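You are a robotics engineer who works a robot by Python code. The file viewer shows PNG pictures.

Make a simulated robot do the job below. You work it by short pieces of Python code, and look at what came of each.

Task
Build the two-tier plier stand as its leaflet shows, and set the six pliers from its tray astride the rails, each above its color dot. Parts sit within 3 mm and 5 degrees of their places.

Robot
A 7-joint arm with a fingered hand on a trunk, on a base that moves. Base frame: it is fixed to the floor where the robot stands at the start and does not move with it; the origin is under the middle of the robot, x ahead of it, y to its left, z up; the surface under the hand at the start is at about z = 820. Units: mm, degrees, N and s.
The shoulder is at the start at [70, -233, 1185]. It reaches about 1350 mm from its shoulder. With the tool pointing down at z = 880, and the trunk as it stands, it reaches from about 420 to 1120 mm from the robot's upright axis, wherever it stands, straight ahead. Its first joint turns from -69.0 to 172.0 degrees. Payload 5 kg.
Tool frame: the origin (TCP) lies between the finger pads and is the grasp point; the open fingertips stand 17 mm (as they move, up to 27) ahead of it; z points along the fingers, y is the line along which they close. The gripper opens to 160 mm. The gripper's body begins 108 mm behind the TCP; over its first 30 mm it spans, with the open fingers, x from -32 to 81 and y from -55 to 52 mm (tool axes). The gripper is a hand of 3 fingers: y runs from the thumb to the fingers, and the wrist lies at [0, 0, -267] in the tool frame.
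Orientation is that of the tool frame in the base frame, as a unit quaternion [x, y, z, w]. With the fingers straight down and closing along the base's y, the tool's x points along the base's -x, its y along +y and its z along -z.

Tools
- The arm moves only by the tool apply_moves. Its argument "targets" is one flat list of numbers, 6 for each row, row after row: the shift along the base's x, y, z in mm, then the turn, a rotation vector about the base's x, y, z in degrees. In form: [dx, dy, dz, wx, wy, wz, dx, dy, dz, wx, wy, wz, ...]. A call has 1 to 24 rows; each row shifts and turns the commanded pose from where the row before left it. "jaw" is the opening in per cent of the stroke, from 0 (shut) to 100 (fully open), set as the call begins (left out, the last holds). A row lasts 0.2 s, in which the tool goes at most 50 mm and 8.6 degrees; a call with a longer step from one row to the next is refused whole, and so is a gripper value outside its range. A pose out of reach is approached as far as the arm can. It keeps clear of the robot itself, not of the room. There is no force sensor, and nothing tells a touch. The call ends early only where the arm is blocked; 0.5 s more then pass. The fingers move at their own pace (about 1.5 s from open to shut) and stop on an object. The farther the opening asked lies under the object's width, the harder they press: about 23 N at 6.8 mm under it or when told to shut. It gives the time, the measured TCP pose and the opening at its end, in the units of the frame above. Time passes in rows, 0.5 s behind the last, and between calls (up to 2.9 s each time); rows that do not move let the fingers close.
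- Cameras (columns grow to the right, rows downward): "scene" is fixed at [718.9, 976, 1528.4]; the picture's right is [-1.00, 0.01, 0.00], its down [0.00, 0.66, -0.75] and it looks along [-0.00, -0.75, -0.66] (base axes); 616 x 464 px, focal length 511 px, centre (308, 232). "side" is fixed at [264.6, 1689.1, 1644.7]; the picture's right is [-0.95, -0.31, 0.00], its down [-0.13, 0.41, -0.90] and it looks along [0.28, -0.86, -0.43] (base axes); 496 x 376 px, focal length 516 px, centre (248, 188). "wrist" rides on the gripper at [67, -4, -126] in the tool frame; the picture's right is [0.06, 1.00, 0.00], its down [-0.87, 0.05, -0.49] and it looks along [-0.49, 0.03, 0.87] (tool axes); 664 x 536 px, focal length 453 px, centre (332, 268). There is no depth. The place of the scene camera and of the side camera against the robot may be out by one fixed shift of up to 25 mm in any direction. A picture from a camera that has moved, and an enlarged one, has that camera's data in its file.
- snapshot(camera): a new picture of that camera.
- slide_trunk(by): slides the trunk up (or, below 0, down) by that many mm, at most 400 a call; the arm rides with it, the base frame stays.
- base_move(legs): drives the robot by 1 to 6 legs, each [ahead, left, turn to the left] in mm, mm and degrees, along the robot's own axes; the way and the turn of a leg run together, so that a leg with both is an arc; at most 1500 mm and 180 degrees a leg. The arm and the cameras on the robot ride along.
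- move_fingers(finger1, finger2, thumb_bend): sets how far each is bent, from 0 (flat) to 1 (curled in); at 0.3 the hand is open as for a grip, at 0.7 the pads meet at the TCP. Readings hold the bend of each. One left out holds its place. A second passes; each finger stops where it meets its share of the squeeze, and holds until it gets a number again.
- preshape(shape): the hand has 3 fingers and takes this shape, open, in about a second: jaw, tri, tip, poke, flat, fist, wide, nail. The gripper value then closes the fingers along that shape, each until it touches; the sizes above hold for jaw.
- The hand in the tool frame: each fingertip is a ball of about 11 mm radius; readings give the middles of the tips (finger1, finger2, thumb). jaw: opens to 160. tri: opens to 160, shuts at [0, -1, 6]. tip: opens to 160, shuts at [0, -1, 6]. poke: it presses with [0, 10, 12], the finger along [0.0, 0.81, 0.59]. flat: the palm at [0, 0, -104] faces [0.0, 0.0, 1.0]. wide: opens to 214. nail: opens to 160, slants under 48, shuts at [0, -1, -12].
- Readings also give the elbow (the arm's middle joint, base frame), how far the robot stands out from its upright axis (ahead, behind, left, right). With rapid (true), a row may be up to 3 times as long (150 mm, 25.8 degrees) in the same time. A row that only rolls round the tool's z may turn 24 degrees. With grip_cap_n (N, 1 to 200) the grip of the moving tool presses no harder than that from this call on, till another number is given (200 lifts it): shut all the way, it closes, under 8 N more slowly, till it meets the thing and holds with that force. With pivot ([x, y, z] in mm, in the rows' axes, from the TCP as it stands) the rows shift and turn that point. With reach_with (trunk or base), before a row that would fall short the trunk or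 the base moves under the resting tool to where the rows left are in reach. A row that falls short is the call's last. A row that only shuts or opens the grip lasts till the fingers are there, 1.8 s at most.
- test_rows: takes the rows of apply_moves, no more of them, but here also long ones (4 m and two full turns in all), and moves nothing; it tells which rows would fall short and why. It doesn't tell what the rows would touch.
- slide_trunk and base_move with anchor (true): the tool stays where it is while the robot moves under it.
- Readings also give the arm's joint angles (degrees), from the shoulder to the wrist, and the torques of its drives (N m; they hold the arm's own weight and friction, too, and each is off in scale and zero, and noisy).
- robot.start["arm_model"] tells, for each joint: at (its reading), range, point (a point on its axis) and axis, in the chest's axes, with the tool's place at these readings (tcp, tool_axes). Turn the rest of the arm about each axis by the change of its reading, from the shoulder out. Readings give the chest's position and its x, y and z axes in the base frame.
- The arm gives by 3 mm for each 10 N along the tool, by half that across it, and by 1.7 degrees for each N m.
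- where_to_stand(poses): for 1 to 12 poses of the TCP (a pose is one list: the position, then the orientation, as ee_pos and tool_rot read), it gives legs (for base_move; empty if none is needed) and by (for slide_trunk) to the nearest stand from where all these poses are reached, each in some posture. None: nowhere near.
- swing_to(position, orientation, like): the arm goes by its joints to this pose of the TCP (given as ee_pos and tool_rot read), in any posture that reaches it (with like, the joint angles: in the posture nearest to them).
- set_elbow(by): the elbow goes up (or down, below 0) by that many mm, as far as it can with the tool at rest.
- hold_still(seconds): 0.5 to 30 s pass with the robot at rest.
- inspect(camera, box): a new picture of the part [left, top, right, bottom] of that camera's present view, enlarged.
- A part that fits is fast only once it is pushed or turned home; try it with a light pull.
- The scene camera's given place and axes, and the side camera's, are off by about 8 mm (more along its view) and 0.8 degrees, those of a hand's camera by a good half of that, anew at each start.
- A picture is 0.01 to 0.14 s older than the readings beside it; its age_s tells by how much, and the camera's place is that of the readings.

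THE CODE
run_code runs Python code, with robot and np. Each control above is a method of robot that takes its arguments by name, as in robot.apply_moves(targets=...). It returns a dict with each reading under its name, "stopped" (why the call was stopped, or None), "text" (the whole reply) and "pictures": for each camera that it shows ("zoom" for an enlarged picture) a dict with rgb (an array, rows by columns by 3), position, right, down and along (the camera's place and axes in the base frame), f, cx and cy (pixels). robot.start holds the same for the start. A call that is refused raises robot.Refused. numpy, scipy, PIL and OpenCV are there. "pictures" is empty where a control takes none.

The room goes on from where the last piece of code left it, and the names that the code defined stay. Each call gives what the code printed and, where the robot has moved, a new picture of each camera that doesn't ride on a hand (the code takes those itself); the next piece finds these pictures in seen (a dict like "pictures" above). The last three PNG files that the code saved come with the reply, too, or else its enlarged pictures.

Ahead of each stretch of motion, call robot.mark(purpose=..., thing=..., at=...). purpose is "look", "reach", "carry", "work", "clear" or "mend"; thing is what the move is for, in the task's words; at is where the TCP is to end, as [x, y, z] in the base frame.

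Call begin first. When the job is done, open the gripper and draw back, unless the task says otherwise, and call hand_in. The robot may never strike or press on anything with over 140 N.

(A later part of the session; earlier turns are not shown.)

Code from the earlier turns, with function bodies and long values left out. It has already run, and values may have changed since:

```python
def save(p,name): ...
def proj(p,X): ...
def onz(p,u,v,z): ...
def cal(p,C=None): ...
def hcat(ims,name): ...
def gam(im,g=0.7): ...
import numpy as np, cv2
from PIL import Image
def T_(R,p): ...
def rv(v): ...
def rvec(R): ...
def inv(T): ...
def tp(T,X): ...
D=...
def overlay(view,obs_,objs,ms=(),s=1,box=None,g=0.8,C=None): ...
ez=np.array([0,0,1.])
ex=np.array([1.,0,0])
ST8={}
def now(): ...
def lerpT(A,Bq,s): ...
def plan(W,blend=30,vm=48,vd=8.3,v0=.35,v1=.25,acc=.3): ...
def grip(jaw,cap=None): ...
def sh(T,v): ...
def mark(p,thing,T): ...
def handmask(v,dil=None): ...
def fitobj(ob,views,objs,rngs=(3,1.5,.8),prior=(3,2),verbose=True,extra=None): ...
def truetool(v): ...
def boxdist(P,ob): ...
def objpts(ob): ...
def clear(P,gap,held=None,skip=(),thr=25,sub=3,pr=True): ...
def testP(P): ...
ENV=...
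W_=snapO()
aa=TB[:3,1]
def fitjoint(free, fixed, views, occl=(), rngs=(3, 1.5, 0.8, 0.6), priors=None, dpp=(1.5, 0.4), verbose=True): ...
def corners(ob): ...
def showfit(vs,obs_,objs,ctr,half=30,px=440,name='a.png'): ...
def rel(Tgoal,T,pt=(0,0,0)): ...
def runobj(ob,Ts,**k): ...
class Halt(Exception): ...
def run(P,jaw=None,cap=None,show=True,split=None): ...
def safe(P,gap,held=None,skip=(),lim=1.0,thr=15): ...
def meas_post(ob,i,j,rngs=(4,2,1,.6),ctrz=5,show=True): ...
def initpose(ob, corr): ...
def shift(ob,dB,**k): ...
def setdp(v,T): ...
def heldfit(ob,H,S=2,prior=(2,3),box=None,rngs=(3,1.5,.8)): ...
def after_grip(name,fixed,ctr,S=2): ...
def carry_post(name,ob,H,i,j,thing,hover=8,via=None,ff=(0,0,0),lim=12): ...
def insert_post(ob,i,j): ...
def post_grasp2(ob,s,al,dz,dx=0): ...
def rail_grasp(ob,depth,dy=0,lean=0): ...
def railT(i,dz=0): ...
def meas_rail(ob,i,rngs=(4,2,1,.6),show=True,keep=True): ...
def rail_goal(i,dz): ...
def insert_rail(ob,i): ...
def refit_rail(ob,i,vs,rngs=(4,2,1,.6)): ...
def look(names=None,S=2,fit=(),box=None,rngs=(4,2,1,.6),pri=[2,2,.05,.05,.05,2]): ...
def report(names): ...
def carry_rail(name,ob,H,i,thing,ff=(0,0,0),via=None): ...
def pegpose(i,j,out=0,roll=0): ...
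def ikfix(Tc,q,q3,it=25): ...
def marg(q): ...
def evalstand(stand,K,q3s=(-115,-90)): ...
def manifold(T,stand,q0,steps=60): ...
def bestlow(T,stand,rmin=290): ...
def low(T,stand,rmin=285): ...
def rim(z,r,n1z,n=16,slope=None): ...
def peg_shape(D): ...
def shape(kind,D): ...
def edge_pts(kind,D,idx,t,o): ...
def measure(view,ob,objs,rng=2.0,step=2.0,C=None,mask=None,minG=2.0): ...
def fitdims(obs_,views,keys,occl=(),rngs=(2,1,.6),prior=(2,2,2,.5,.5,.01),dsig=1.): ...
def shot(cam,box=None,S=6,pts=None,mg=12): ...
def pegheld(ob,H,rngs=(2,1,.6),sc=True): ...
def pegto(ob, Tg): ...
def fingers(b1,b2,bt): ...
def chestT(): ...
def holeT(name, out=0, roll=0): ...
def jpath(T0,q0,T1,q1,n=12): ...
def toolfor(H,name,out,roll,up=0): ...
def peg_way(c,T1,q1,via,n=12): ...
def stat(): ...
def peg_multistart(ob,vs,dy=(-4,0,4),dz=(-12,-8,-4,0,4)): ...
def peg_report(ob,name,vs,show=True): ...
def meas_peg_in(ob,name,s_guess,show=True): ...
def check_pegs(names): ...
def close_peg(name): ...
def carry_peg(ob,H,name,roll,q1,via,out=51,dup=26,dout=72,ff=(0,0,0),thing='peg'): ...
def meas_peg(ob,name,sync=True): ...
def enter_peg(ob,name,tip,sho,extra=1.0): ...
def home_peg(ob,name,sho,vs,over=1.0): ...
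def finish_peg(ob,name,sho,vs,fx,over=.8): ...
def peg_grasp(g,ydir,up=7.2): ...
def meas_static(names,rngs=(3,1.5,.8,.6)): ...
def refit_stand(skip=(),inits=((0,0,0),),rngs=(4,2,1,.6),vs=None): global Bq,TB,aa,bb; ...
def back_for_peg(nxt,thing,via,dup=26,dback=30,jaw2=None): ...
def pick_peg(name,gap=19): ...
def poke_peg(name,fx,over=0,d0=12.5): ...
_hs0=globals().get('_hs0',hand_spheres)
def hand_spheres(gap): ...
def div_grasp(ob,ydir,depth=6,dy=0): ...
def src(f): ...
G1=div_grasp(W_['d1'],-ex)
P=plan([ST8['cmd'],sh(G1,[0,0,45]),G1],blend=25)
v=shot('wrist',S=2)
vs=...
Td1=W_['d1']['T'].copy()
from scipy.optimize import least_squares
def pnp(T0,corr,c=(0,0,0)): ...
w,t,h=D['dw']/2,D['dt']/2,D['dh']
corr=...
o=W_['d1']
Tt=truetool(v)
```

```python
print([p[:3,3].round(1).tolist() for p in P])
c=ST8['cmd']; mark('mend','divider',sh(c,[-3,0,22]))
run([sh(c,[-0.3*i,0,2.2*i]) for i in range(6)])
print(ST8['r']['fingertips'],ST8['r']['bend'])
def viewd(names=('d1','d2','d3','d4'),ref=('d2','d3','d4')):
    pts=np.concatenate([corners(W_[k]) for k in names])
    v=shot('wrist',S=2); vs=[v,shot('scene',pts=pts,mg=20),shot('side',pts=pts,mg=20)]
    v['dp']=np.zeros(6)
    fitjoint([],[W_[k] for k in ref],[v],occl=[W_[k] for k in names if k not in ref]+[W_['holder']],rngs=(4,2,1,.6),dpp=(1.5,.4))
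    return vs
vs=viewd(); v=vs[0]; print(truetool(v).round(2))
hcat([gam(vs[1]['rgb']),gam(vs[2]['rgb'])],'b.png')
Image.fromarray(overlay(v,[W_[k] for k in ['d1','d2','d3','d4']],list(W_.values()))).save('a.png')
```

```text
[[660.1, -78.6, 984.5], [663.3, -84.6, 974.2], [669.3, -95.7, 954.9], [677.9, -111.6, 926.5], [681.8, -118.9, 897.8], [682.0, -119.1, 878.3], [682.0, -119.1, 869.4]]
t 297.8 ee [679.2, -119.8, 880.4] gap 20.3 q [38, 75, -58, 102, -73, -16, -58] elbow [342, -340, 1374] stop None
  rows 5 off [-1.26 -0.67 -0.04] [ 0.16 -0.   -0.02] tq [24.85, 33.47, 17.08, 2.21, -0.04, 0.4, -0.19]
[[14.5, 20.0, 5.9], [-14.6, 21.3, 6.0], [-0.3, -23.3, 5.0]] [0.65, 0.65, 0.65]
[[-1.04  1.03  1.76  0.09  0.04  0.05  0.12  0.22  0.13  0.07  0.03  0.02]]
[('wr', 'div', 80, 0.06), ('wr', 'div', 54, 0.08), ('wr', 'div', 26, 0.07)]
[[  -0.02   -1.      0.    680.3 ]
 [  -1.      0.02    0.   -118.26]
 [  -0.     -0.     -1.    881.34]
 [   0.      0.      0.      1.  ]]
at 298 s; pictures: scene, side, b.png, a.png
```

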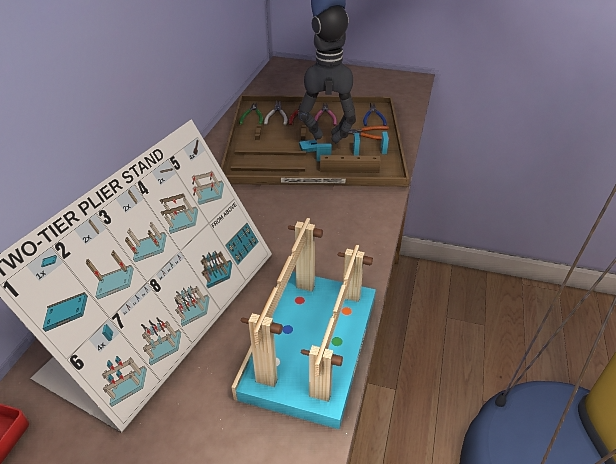

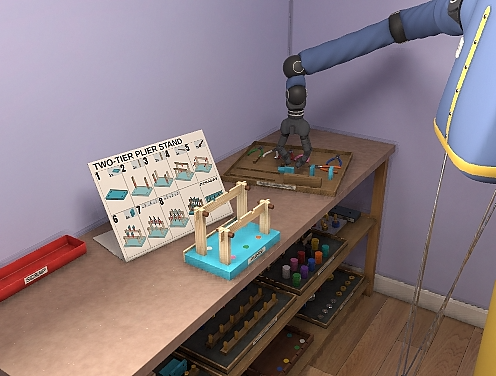

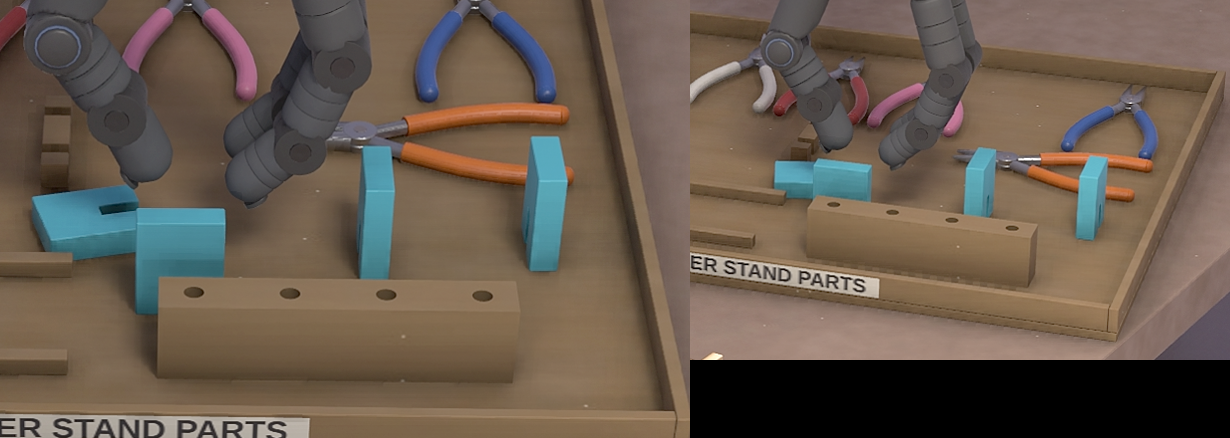

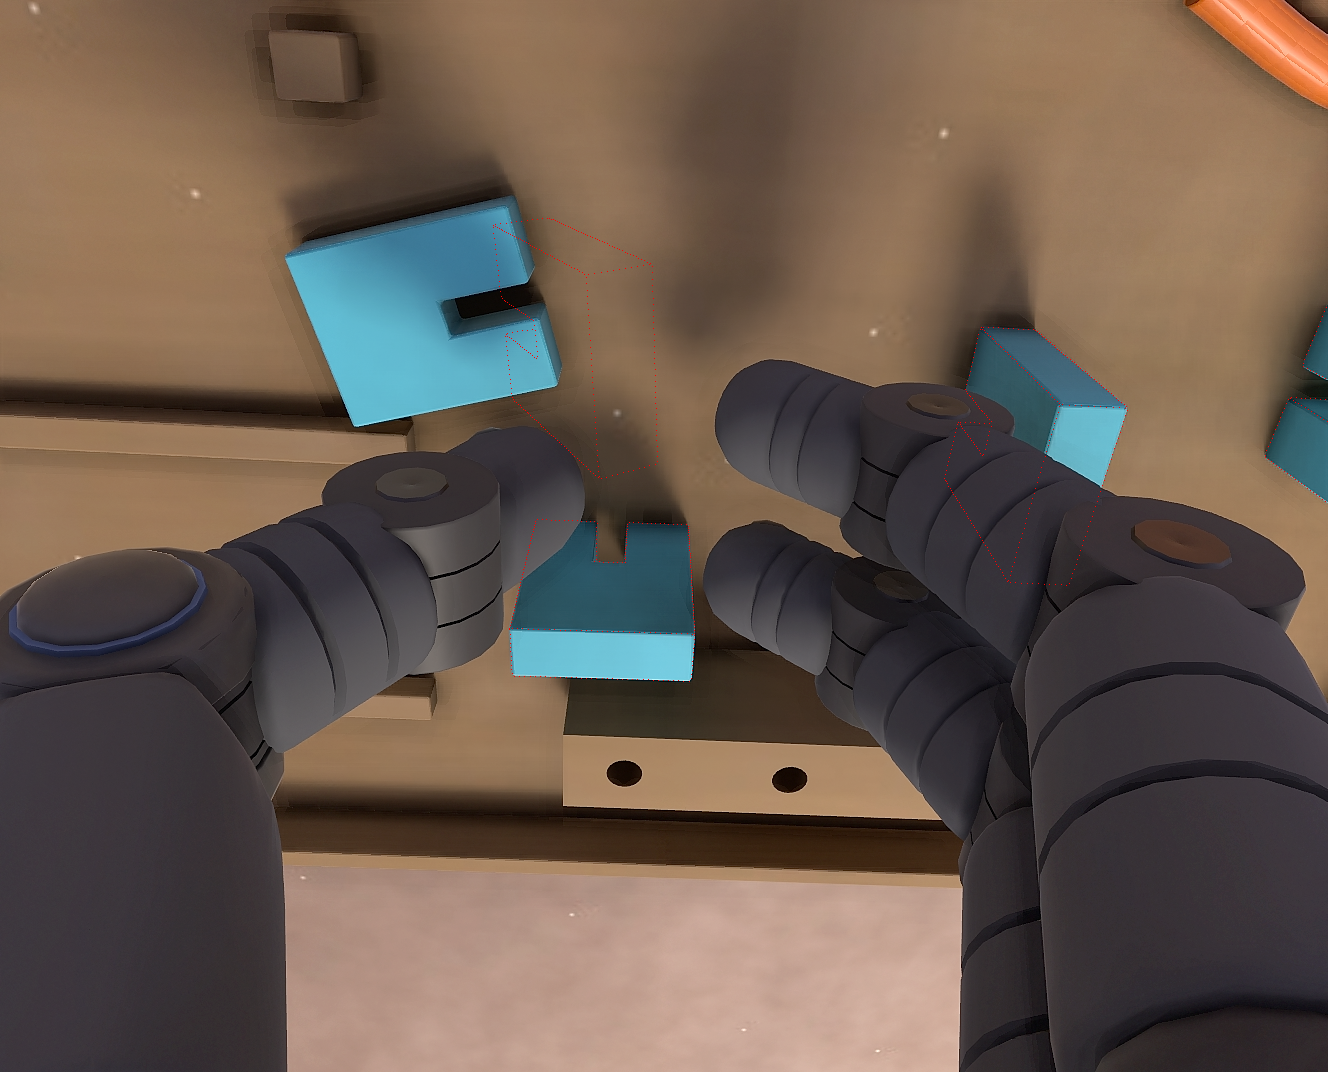

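```python
print(ST8['r']['chest position'],ST8['r']['trunk travel left (down, up)'])
ST8['cmd']=truetool(v)
pv=cal(v)
a_=onz(pv,286,258,838.3); b_=onz(pv,355,427,838.3); c_=onz(pv,557,386,838.3); d_=onz(pv,511,204,838.3)
print(a_,b_,c_,d_)
zl=(a_+b_-c_-d_); zl/=np.linalg.norm(zl); R=np.array([np.cross(ez,zl),ez,zl]).T
o=W_['d1']; o['T']=T_(R,(c_+d_)/2-ez*5.9)
fitobj(o,vs,list(W_.values()),rngs=(3,2,1,.6),prior=(3,3))
print(o['T'].round(3)); print(corners(o).round(1))
showfit(vs,[o],list(W_.values()),tp(o['T'],o['ctr']),half=45,px=440,name='a.png')
print({k:(e['T'][:3,3].round(1).tolist(),np.round(e.get('boxes'),1).tolist()) for k,e in ENV.items()})
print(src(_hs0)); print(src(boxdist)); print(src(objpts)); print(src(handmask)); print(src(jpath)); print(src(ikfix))
```

```text
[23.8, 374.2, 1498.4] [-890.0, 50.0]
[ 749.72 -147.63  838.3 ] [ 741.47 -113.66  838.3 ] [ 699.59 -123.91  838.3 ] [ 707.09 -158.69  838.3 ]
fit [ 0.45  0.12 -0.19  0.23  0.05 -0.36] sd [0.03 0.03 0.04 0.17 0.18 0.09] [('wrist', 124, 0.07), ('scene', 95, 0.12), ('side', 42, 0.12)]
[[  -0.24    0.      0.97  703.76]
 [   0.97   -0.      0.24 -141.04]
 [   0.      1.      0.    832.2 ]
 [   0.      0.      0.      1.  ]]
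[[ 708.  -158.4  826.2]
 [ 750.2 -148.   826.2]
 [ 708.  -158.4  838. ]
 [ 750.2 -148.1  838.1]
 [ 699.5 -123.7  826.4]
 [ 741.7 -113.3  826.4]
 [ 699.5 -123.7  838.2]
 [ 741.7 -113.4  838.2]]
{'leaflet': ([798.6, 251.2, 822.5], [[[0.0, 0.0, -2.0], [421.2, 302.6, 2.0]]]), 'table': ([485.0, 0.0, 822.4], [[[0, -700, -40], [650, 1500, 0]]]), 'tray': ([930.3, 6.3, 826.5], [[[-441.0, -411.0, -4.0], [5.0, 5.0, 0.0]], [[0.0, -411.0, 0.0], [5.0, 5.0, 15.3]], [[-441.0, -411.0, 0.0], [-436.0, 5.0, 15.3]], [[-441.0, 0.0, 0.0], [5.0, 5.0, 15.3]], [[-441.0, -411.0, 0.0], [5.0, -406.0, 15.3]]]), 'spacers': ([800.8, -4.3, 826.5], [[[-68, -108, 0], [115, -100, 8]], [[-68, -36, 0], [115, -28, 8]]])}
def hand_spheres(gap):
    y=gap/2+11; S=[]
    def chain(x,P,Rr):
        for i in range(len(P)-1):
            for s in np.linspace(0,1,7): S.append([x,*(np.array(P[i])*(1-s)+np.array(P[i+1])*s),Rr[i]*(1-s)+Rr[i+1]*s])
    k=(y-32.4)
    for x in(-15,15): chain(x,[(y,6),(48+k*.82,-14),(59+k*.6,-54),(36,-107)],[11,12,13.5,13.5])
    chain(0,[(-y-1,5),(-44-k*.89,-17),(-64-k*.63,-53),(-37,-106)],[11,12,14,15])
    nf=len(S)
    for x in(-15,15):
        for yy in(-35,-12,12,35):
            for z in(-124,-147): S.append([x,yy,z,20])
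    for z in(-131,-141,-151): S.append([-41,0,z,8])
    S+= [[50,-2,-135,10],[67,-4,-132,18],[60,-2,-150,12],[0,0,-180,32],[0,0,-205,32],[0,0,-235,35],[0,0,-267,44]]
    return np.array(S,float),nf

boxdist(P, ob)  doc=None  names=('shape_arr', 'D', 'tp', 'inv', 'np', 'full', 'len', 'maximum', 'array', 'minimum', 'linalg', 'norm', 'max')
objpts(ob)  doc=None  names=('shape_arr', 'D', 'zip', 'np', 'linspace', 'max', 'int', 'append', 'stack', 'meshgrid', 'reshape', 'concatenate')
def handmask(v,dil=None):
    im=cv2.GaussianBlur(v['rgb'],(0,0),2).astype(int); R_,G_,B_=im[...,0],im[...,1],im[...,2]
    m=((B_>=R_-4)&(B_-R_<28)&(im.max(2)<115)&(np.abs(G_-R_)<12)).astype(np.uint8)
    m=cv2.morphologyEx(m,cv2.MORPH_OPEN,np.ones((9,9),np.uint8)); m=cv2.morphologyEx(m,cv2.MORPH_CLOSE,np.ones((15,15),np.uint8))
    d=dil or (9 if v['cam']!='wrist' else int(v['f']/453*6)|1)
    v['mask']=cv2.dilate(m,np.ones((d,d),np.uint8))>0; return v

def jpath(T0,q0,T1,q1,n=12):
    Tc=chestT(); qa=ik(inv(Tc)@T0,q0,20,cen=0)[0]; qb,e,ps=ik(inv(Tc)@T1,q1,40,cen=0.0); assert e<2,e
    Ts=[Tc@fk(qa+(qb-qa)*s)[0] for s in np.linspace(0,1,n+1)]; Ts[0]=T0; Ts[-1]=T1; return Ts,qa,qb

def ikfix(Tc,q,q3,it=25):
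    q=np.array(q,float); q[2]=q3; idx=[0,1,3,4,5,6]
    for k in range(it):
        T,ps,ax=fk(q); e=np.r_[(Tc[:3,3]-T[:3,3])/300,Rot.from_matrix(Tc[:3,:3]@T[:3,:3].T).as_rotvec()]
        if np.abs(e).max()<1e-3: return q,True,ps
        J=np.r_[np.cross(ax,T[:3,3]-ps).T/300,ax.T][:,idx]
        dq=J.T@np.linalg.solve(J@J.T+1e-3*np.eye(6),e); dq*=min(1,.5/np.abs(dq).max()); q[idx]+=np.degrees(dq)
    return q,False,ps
at 298 s; pictures: a.png
```

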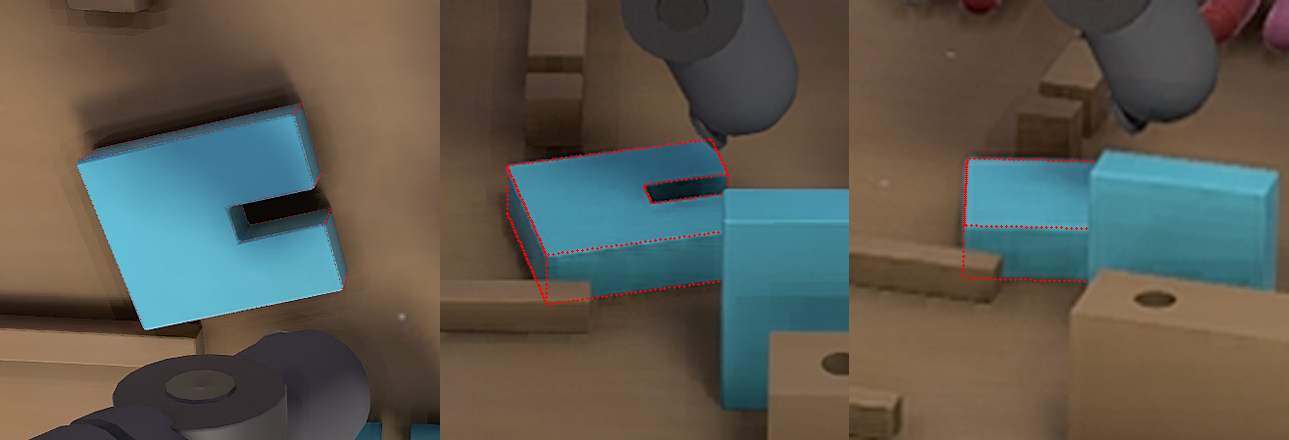

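```python
ENV['spacers2']=dict(kind=None,T=T_(np.eye(3),[0,0,826.5]),boxes=[((734,-232,0),(746,-182,12)),((845,-232,0),(857,-182,12))])
def pre(G,h=33): return sh(G,[0,0,h])
G3=div_grasp(W_['d3'],-ex,depth=7); c=ST8['cmd']
mark('reach','divider',G3)
P=plan([c,sh(c,[0,0,34]),pre(G3,46),pre(G3)],blend=14,vm=30)
print([p[:3,3].round(1).tolist() for p in P])
safe(P,22,lim=1.0)
run(P,jaw=14)
v=look(names=['d1','d2','d3','d4'],S=2)
print('err (tool frame)',tp(inv(G3),ST8['cmd'][:3,3]),rvec(ST8['cmd'][:3,:3]@G3[:3,:3].T),ST8['r']['fingertips'])
Image.fromarray(overlay(v,[W_[k] for k in ['d1','d2','d3','d4']],list(W_.values()))).save('a.png')
```

```text
[[680.3, -118.3, 881.3], [680.3, -118.3, 889.9], [679.9, -118.3, 905.7], [661.3, -118.0, 915.1], [636.9, -117.7, 914.8], [616.1, -117.5, 914.4], [606.2, -117.3, 907.6], [606.2, -117.3, 901.5]]
clear 7 {'d2': (10.3, 0.0, [-15, 22, 6])}
every row is in reach
t 299.7 ee [604.7, -116.6, 900.9] gap 21.8 q [34, 82, -59, 113, -70, -16, -53] elbow [299, -365, 1419] stop None
  rows 7 off [-1.5   0.74 -0.55] [-0.08  0.41  0.01] tq [20.5, 34.87, 15.82, 2.62, 0.25, 0.32, 0.03]
[[-0.13  0.56  1.3   0.15  0.01 -0.03  0.1   0.19  0.09  0.06  0.03  0.01]]
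[('wr', 'div', 90, 0.09), ('wr', 'div', 37, 0.03), ('wr', 'div', 71, 0.08), ('wr', 'div', 82, 0.07)]
true-cmd [ 0.31  0.22 -0.1 ] [-0.01  0.23  0.02]
err (tool frame) [ -0.23  -0.31 -32.9 ] [-0.01  0.23  0.02] [[14.8, 20.7, 6.1], [-15.3, 21.3, 6.3], [-0.3, -23.3, 5.0]]
at 300 s; pictures: scene, side, a.png
```

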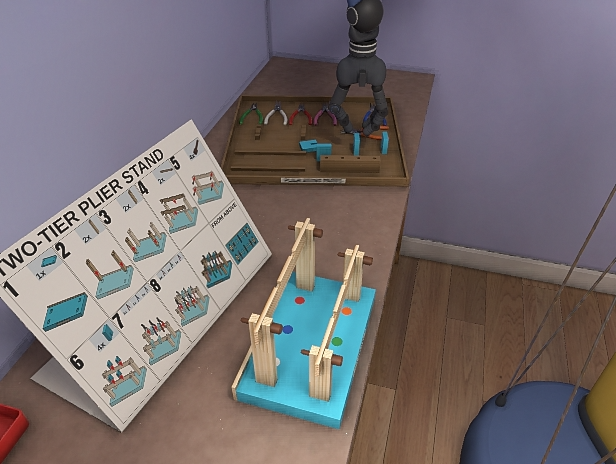

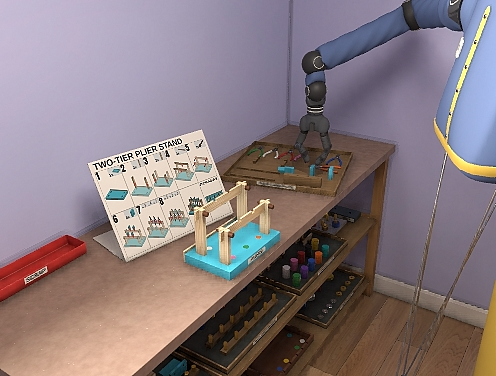

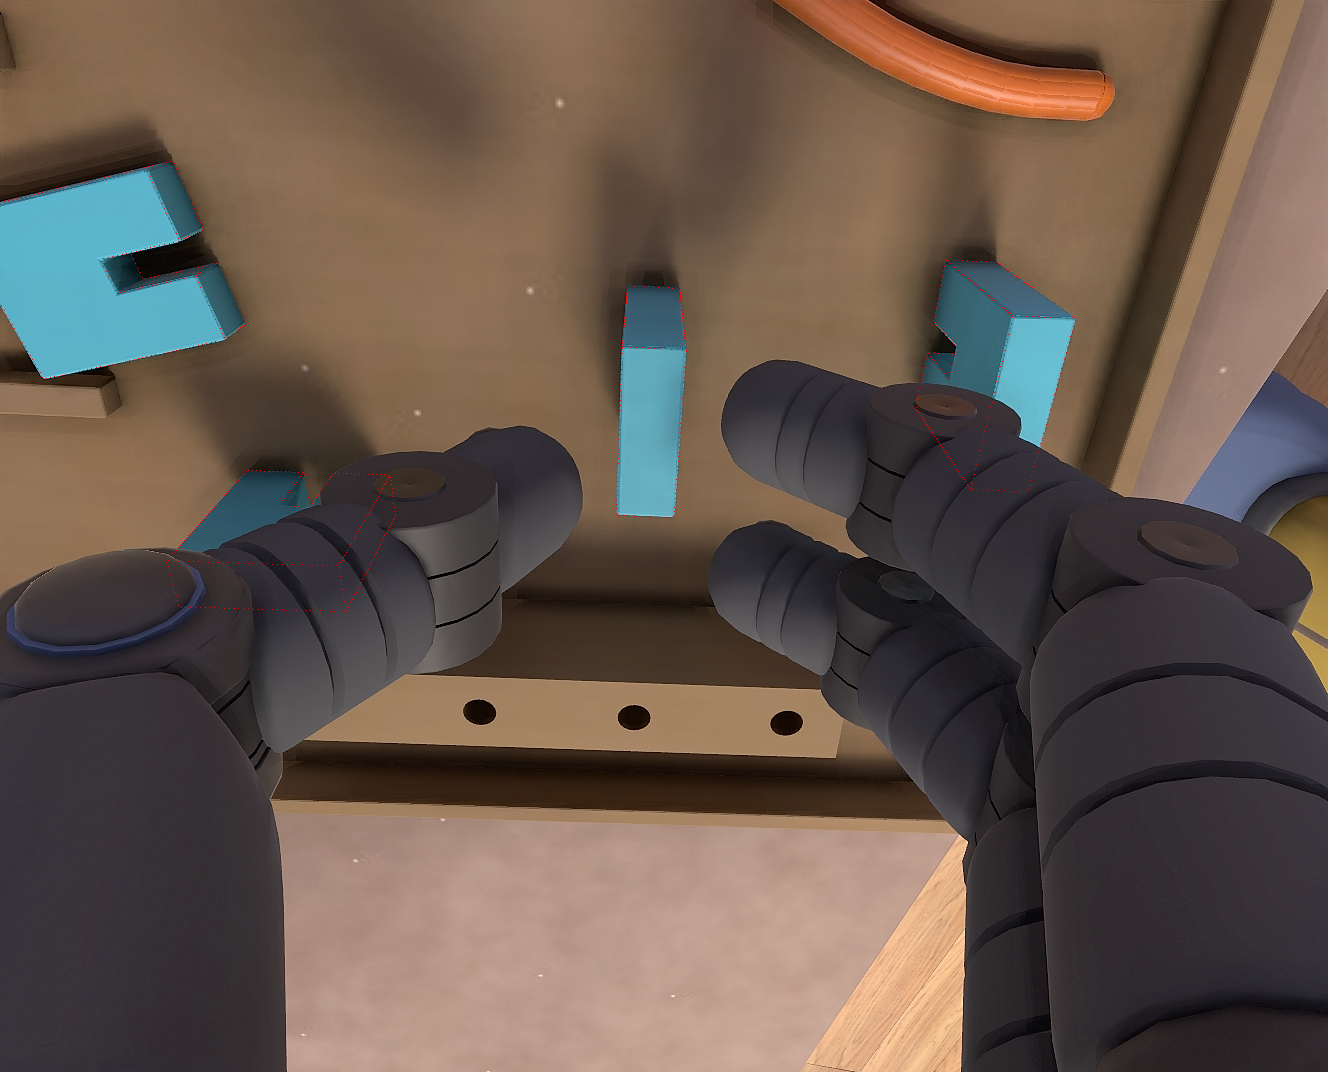

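```python
def descend(G,n=5):
    c=ST8['cmd']; s=1-(1-np.linspace(0,1,n+1))**1.5; h=c[2,3]-G[2,3]
    return [c]+[sh(G,[0,0,h*(1-x)]) for x in s[1:]]
P=descend(G3); run(P)
assert np.linalg.norm(now()[:3,3]-G3[:3,3])<3.5 and abs(ST8['r']['fingertips'][2][2]-5)<1.2
grip(2,cap=10); print(ST8['r']['fingertips'],ST8['r']['bend'])
o=W_['d3']; H,v=heldfit(o,inv(ST8['cmd'])@o['T'])
print(H.round(2))
Image.fromarray(overlay(v,[W_[k] for k in ['d1','d2','d3','d4']],list(W_.values()))).save('a.png')
```

```text
t 300.9 ee [604.9, -117.2, 866.9] gap 21.8 q [32, 81, -60, 111, -66, -17, -55] elbow [304, -361, 1403] stop None
  rows 5 off [-1.3   0.14 -1.55] [-0.16  0.   -0.07] tq [20.05, 33.92, 15.56, 2.71, 0.1, 0.4, -0.05]
t 302.2 ee [604.9, -117.1, 867.0] gap 9.1 q [32, 81, -60, 111, -66, -17, -55] elbow [304, -361, 1403] stop None
  tips [[15.2, 14.5, 6.2], [-14.3, 15.6, 6.0], [0.1, -14.8, 3.5]] [0.68, 0.68, 0.68]
[[15.2, 14.5, 6.2], [-14.3, 15.6, 6.0], [0.1, -14.8, 3.5]] [0.68, 0.68, 0.68]
fit [-0.54 -0.44  1.76 -0.43 -2.13  3.74] sd [0.04 0.13 0.26 0.17 0.11 0.16] [('wrist', 49, 0.13)]
in hand: moved [ 0.45  0.52 -1.76] turned [ 2.14  0.38 -3.74]
[[-1.    0.07 -0.01  0.57]
 [ 0.07  1.    0.04 -0.79]
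 [ 0.01  0.04 -1.   40.2 ]
 [ 0.    0.    0.    1.  ]]
at 302 s; pictures: scene, side, a.png
```

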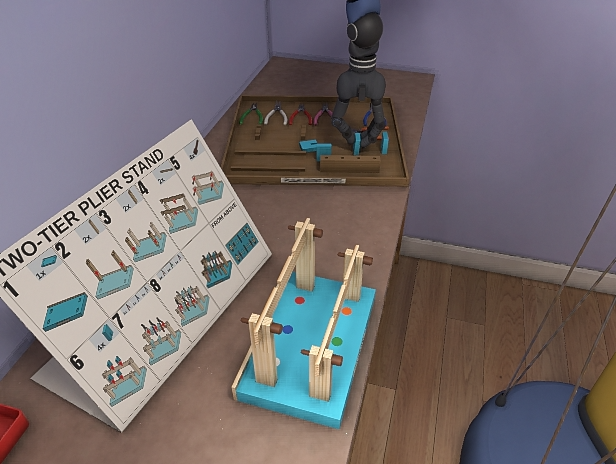

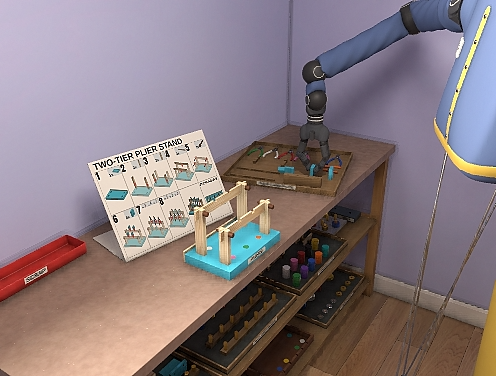

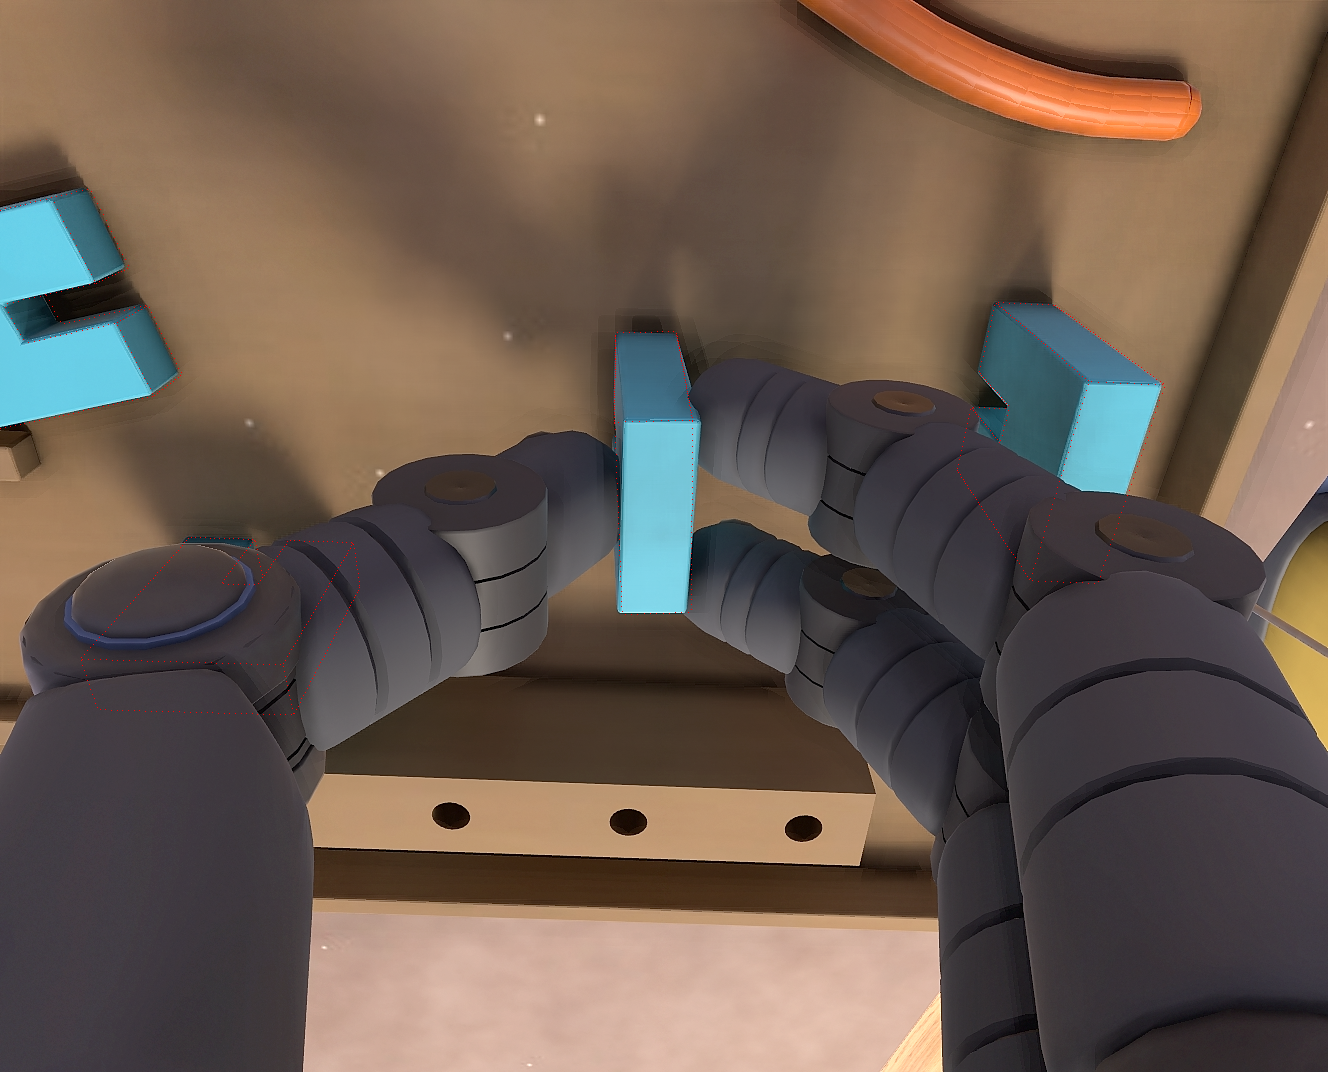

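```python
def div_goal(i,j,dz,like=None):
    Rr=W_['R1' if i>0 else 'R2']['T']; sx=np.sign(Rr[:3,0]@aa)
    p=tp(Rr,[sx*j*D['rq'],0,D['rh']-D['rmd']-D['dd']])+ez*dz
    a=Rr[:3,0]*sx; a[2]=0; a/=np.linalg.norm(a)
    if like is not None and like@a<0: a=-a
    return T_(np.array([np.cross(a,ez),a,ez]).T,p)
ff=np.array([-1.5,2,-1])
def carry_div(name,H,i,j,dz=37,via=None,tooly=None):
    o=W_[name]; tooly=-aa if tooly is None else tooly
    like=tooly*np.sign(H[1,1])
    Tg=div_goal(i,j,dz,like); G=sh(Tg@inv(H),ff); c=ST8['cmd']
    mark('carry','divider',div_goal(i,j,4,like)@inv(H))
    top=G[2,3]+28
    W=[c,sh(c,[0,0,70]),T_(lerpT(c,G,.55)[:3,:3],[*(c[:2,3]*.5+G[:2,3]*.5),max(top,1090)]),T_(G[:3,:3],[*G[:2,3],top+15]),G]
    P=plan(W,blend=35,v1=.15)
    print(len(P),[p[:3,3].round().astype(int).tolist() for p in P])
    safe(P[2:],9,held=(o,H),skip=(name,),lim=3.0) if False else None
    cl=clear(P[2:],9,held=(o,H),skip=(name,)); testP(P)
    return P,Tg,like
P,Tg,like=carry_div('d3',H,1,1)
```

```text
20 [[606, -117, 868], [606, -117, 885], [606, -116, 915], [613, -93, 950], [623, -52, 971], [634, -11, 991], [645, 30, 1011], [656, 71, 1031], [666, 111, 1052], [677, 152, 1072], [688, 195, 1087], [700, 240, 1089], [712, 285, 1089], [724, 330, 1089], [736, 375, 1088], [748, 421, 1088], [760, 466, 1087], [767, 494, 1072], [767, 495, 1051], [767, 495, 1044]]
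clear 17 {'held-R1': (10.3, 17.0)}
every row is in reach
at 302 s; pictures: scene, side
```

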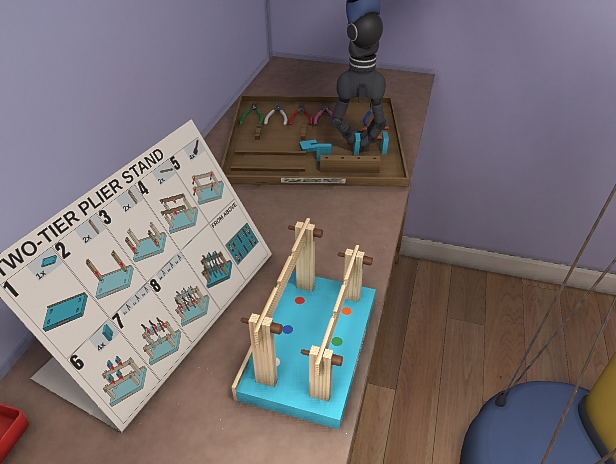

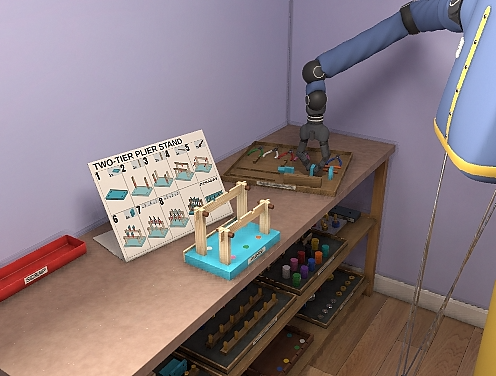

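```python
def carry_div(name,H,i,j,dz=37,tooly=None):
    o=W_[name]; tooly=-aa if tooly is None else tooly
    like=tooly*np.sign(H[1,1])
    Tg=div_goal(i,j,dz,like); G=sh(Tg@inv(H),ff); c=ST8['cmd']
    mark('carry','divider',div_goal(i,j,4,like)@inv(H))
    top=G[2,3]+45
    W=[c,sh(c,[0,0,80]),T_(lerpT(c,G,.55)[:3,:3],[*(c[:2,3]*.5+G[:2,3]*.5),max(top,1085)]),T_(G[:3,:3],[*G[:2,3],top]),G]
    P=plan(W,blend=35,v1=.12,acc=.2)
    cl=clear(P[2:],9,held=(o,H),skip=(name,)); testP(P); assert all(x[0]>4 for x in cl.values())
    return P,Tg,like
def see_div(name,H,Tgoal,rngs=(3,1.5,.8,.6),static=True):
    o=W_[name]; v=shot('wrist',S=2); o['T']=truetool(v)@H
    fx=[W_[k] for k in W_ if W_[k]['kind'] and k!=name and W_[k]['T'][1,3]>200]
    fitobj(o,[v],[o],prior=(2,3),rngs=rngs,verbose=False); H1=inv(truetool(v))@o['T']
    fitjoint([],fx,[v],occl=[o],rngs=(4,2,1,.6),dpp=(1.5,.3)); o['T']=truetool(v)@H1
    vs=[v]
    if static:
        pts=np.concatenate([corners(o),corners(W_['R1']),corners(W_['R2'])]); vs+=[shot('scene',pts=pts),shot('side',pts=pts)]
    print('wrist only:',end=' '); rel(Tgoal,o['T'],[0,0,0])
    fitjoint([o],fx,vs,rngs=(1.5,.8,.6),dpp=(1.5,.3),priors=[[2,2,2,2,2,2]],verbose=False)
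    Tt=truetool(v); H2=inv(Tt)@o['T']
    print('in hand: moved',tp(H2,o['ctr'])-tp(H,o['ctr']),'turned',rvec(H2[:3,:3]@H[:3,:3].T),'true-cmd',Tt[:3,3]-ST8['cmd'][:3,3])
    print('all:',end=' '); rel(Tgoal,o['T'],[0,0,0])
    showfit(vs,[o]+[W_[k] for k in('R1','R2')],list(W_.values()),tp(o['T'],[0,0,10]),half=42,px=460,name='a.png')
    return H2,vs
P,Tg,like=carry_div('d3',H,1,1); run(P)
H,vs=see_div('d3',H,div_goal(1,1,0,like)); print(ST8['r']['fingertips'])
save(vs[0],'b.png')
```

```text
clear 18 {'held-R1': (10.3, 18.0)}
every row is in reach
t 307.8 ee [767.5, 496.3, 1044.4] gap 8.0 q [100, 17, -116, 96, -68, 7, -72] elbow [688, 127, 1578] stop None
  rows 20 off [0.18 1.26 0.58] [-0.04 -0.23 -0.14] tq [52.78, -0.88, 15.81, -2.98, 0.02, 0.54, -0.13]
[[ 1.05 -1.36  0.07  0.01 -0.05 -0.12  0.07  0.08  0.04  0.02  0.02  0.01]]
[('wr', 'base', 131, 0.09), ('wr', 'tall', 140, 0.13), ('wr', 'tall', 141, 0.21), ('wr', 'short', 12, 0.13), ('wr', 'short', 8, 0.31), ('wr', 'rail', 170, 0.06), ('wr', 'rail', 13, 0.03), ('wr', 'peg', 37, 0.3), ('wr', 'peg', 42, 0.14), ('wr', 'peg', 5, 0.09)]
wrist only: from its place (back,left,up): [-0.94  1.45 35.36] turn [ 1.16  0.55 -3.56]
in hand: moved [-0.19 -0.44  0.49] turned [ 0.97 -0.84  3.41] true-cmd [ 0.86 -1.24 -0.46]
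all: from its place (back,left,up): [-1.    1.42 35.03] turn [ 1.1   0.33 -3.54]
[[15.2, 14.5, 6.2], [-14.3, 15.6, 6.0], [0.2, -15.4, 5.8]]
at 308 s; pictures: scene, side, a.png, b.png
```

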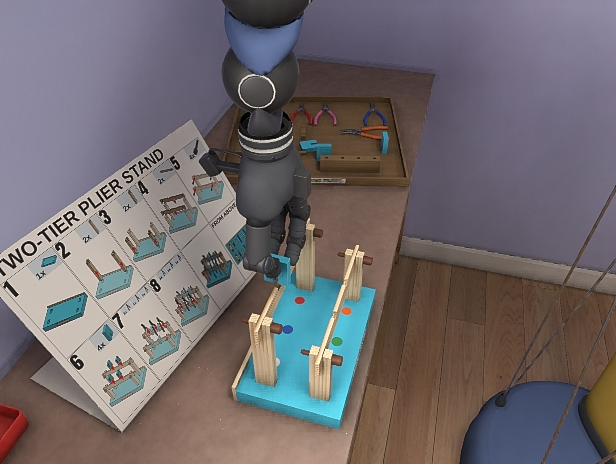

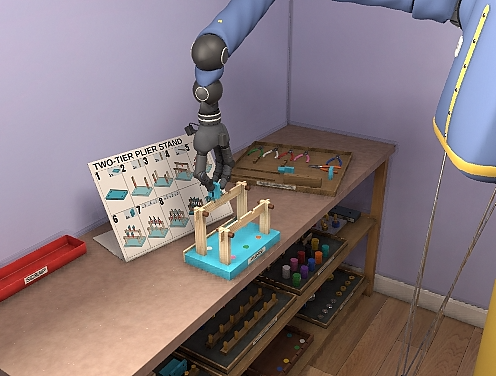

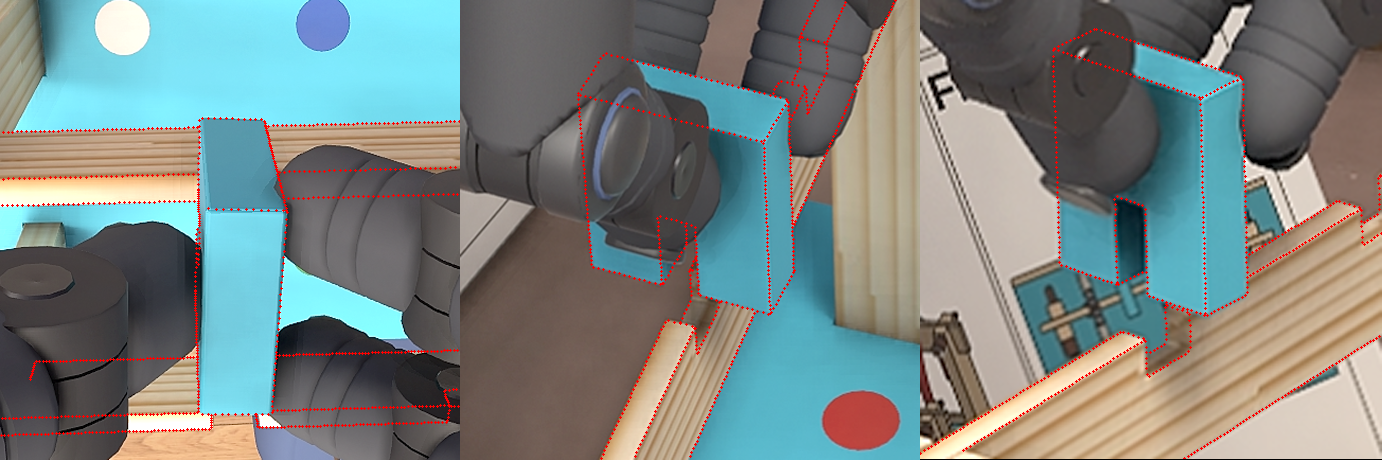

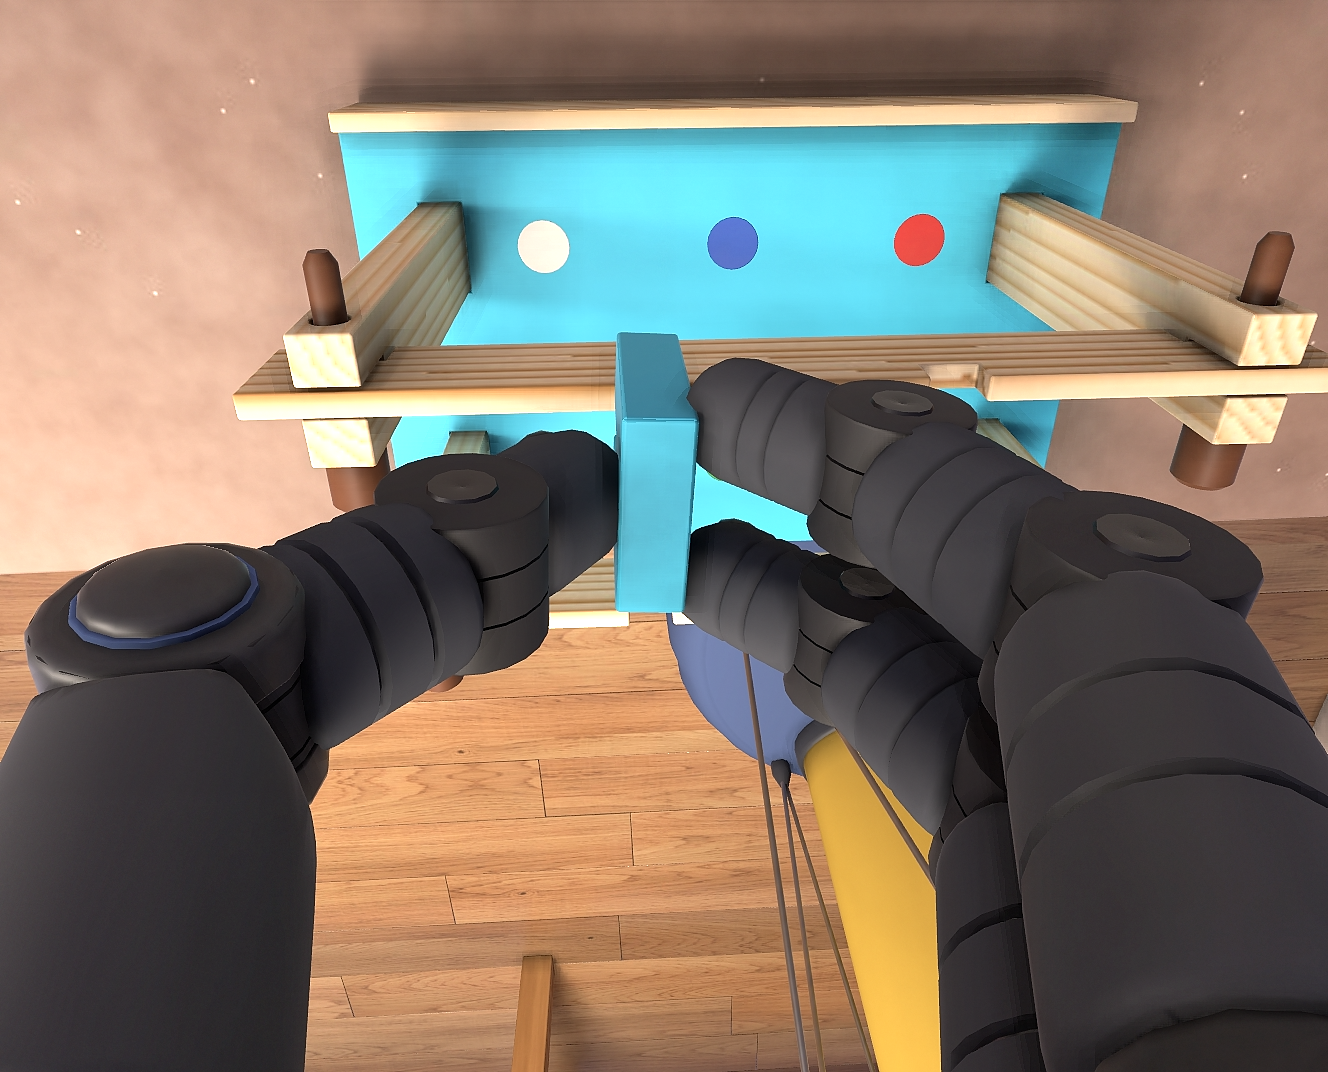

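```python
o=W_['d3']
runobj(o,[lerpT(o['T'],div_goal(1,1,27.5,like),s) for s in(.45,.85,1)])
H,vs=see_div('d3',H,div_goal(1,1,0,like))
```

```text
t 308.8 ee [767.0, 494.4, 1036.6] gap 8.0 q [100, 16, -117, 96, -68, 7, -75] elbow [683, 135, 1576] stop None
  rows 3 off [-0.77  0.26  0.35] [-0.03 -0.2  -0.19] tq [53.17, -3.74, 16.14, -3.35, 0.04, 0.66, -0.35]
[[ 0.93 -1.77  1.06 -0.06  0.08 -0.13  0.06  0.08  0.04  0.02  0.02  0.01]]
[('wr', 'base', 117, 0.08), ('wr', 'tall', 138, 0.13), ('wr', 'tall', 141, 0.21), ('wr', 'short', 10, 0.11), ('wr', 'rail', 149, 0.06), ('wr', 'rail', 34, 0.09), ('wr', 'peg', 44, 0.38), ('wr', 'peg', 39, 0.1)]
wrist only: from its place (back,left,up): [-0.11 -1.12 28.03] turn [-0.05  0.41 -0.12]
in hand: moved [-0.02  0.01  0.  ] turned [ 0.04 -0.02  0.1 ] true-cmd [ 0.53 -2.23 -0.35]
all: from its place (back,left,up): [-0.23 -1.13 27.58] turn [ 0.01  0.17 -0.25]
at 309 s; pictures: scene, side, a.png
```

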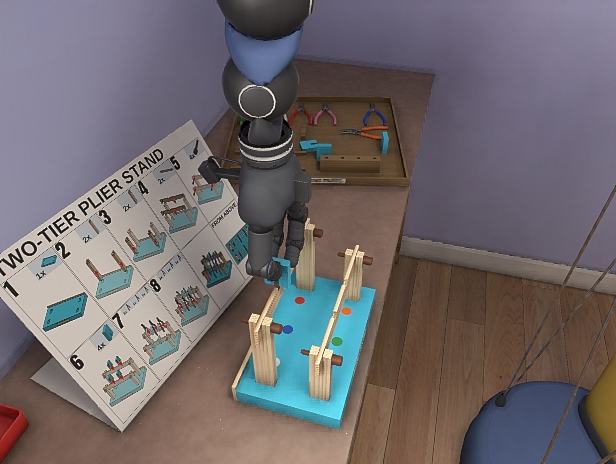

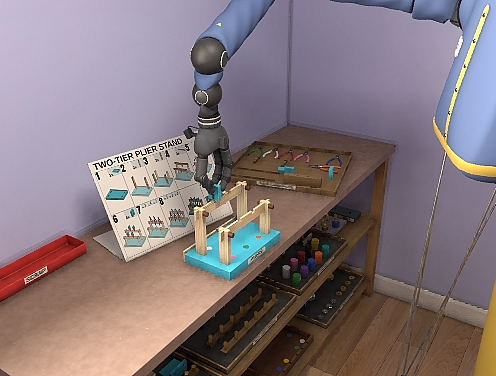

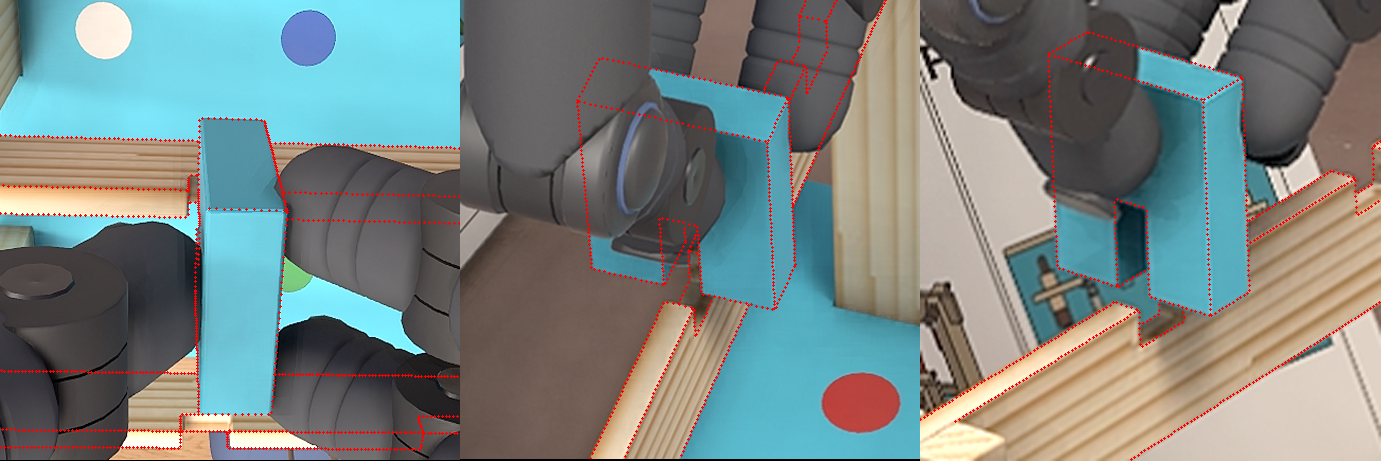

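```python
def lower(o,i,j,like,dzs,k=0.85):
    g=div_goal(i,j,0,like); e=o['T'][:3,3]-g[:3,3]; e[2]=0
    runobj(o,[sh(div_goal(i,j,z,like),e*(1-k)) for z in dzs])
lower(o,1,1,like,(25.5,21,16,12,10))
H,vs=see_div('d3',H,div_goal(1,1,0,like))
```

```text
t 310.1 ee [767.1, 494.3, 1017.9] gap 8.0 q [98, 16, -118, 95, -67, 6, -76] elbow [685, 139, 1567] stop None
  rows 5 off [-1.   -0.75 -0.77] [-0.   -0.24  0.16] tq [53.69, -1.01, 16.44, -2.62, 0.09, 0.47, -0.41]
[[ 1.37 -1.44 -0.36 -0.2  -0.05  0.07  0.06  0.07  0.04  0.01  0.02  0.01]]
[('wr', 'base', 112, 0.13), ('wr', 'tall', 140, 0.12), ('wr', 'tall', 117, 0.17), ('wr', 'short', 6, 0.12), ('wr', 'rail', 114, 0.07), ('wr', 'rail', 63, 0.13), ('wr', 'peg', 33, 0.14), ('wr', 'peg', 19, 0.02), ('wr', 'peg', 15, 0.05)]
wrist only: from its place (back,left,up): [ 0.46  0.06 10.37] turn [0.04 0.06 0.3 ]
in hand: moved [ 0.11  0.02 -0.21] turned [ 0.05 -0.06  0.22] true-cmd [ 0.85 -2.09 -0.57]
all: from its place (back,left,up): [ 0.51  0.12 10.  ] turn [ 0.13 -0.23  0.08]
at 310 s; pictures: scene, side, a.png
```

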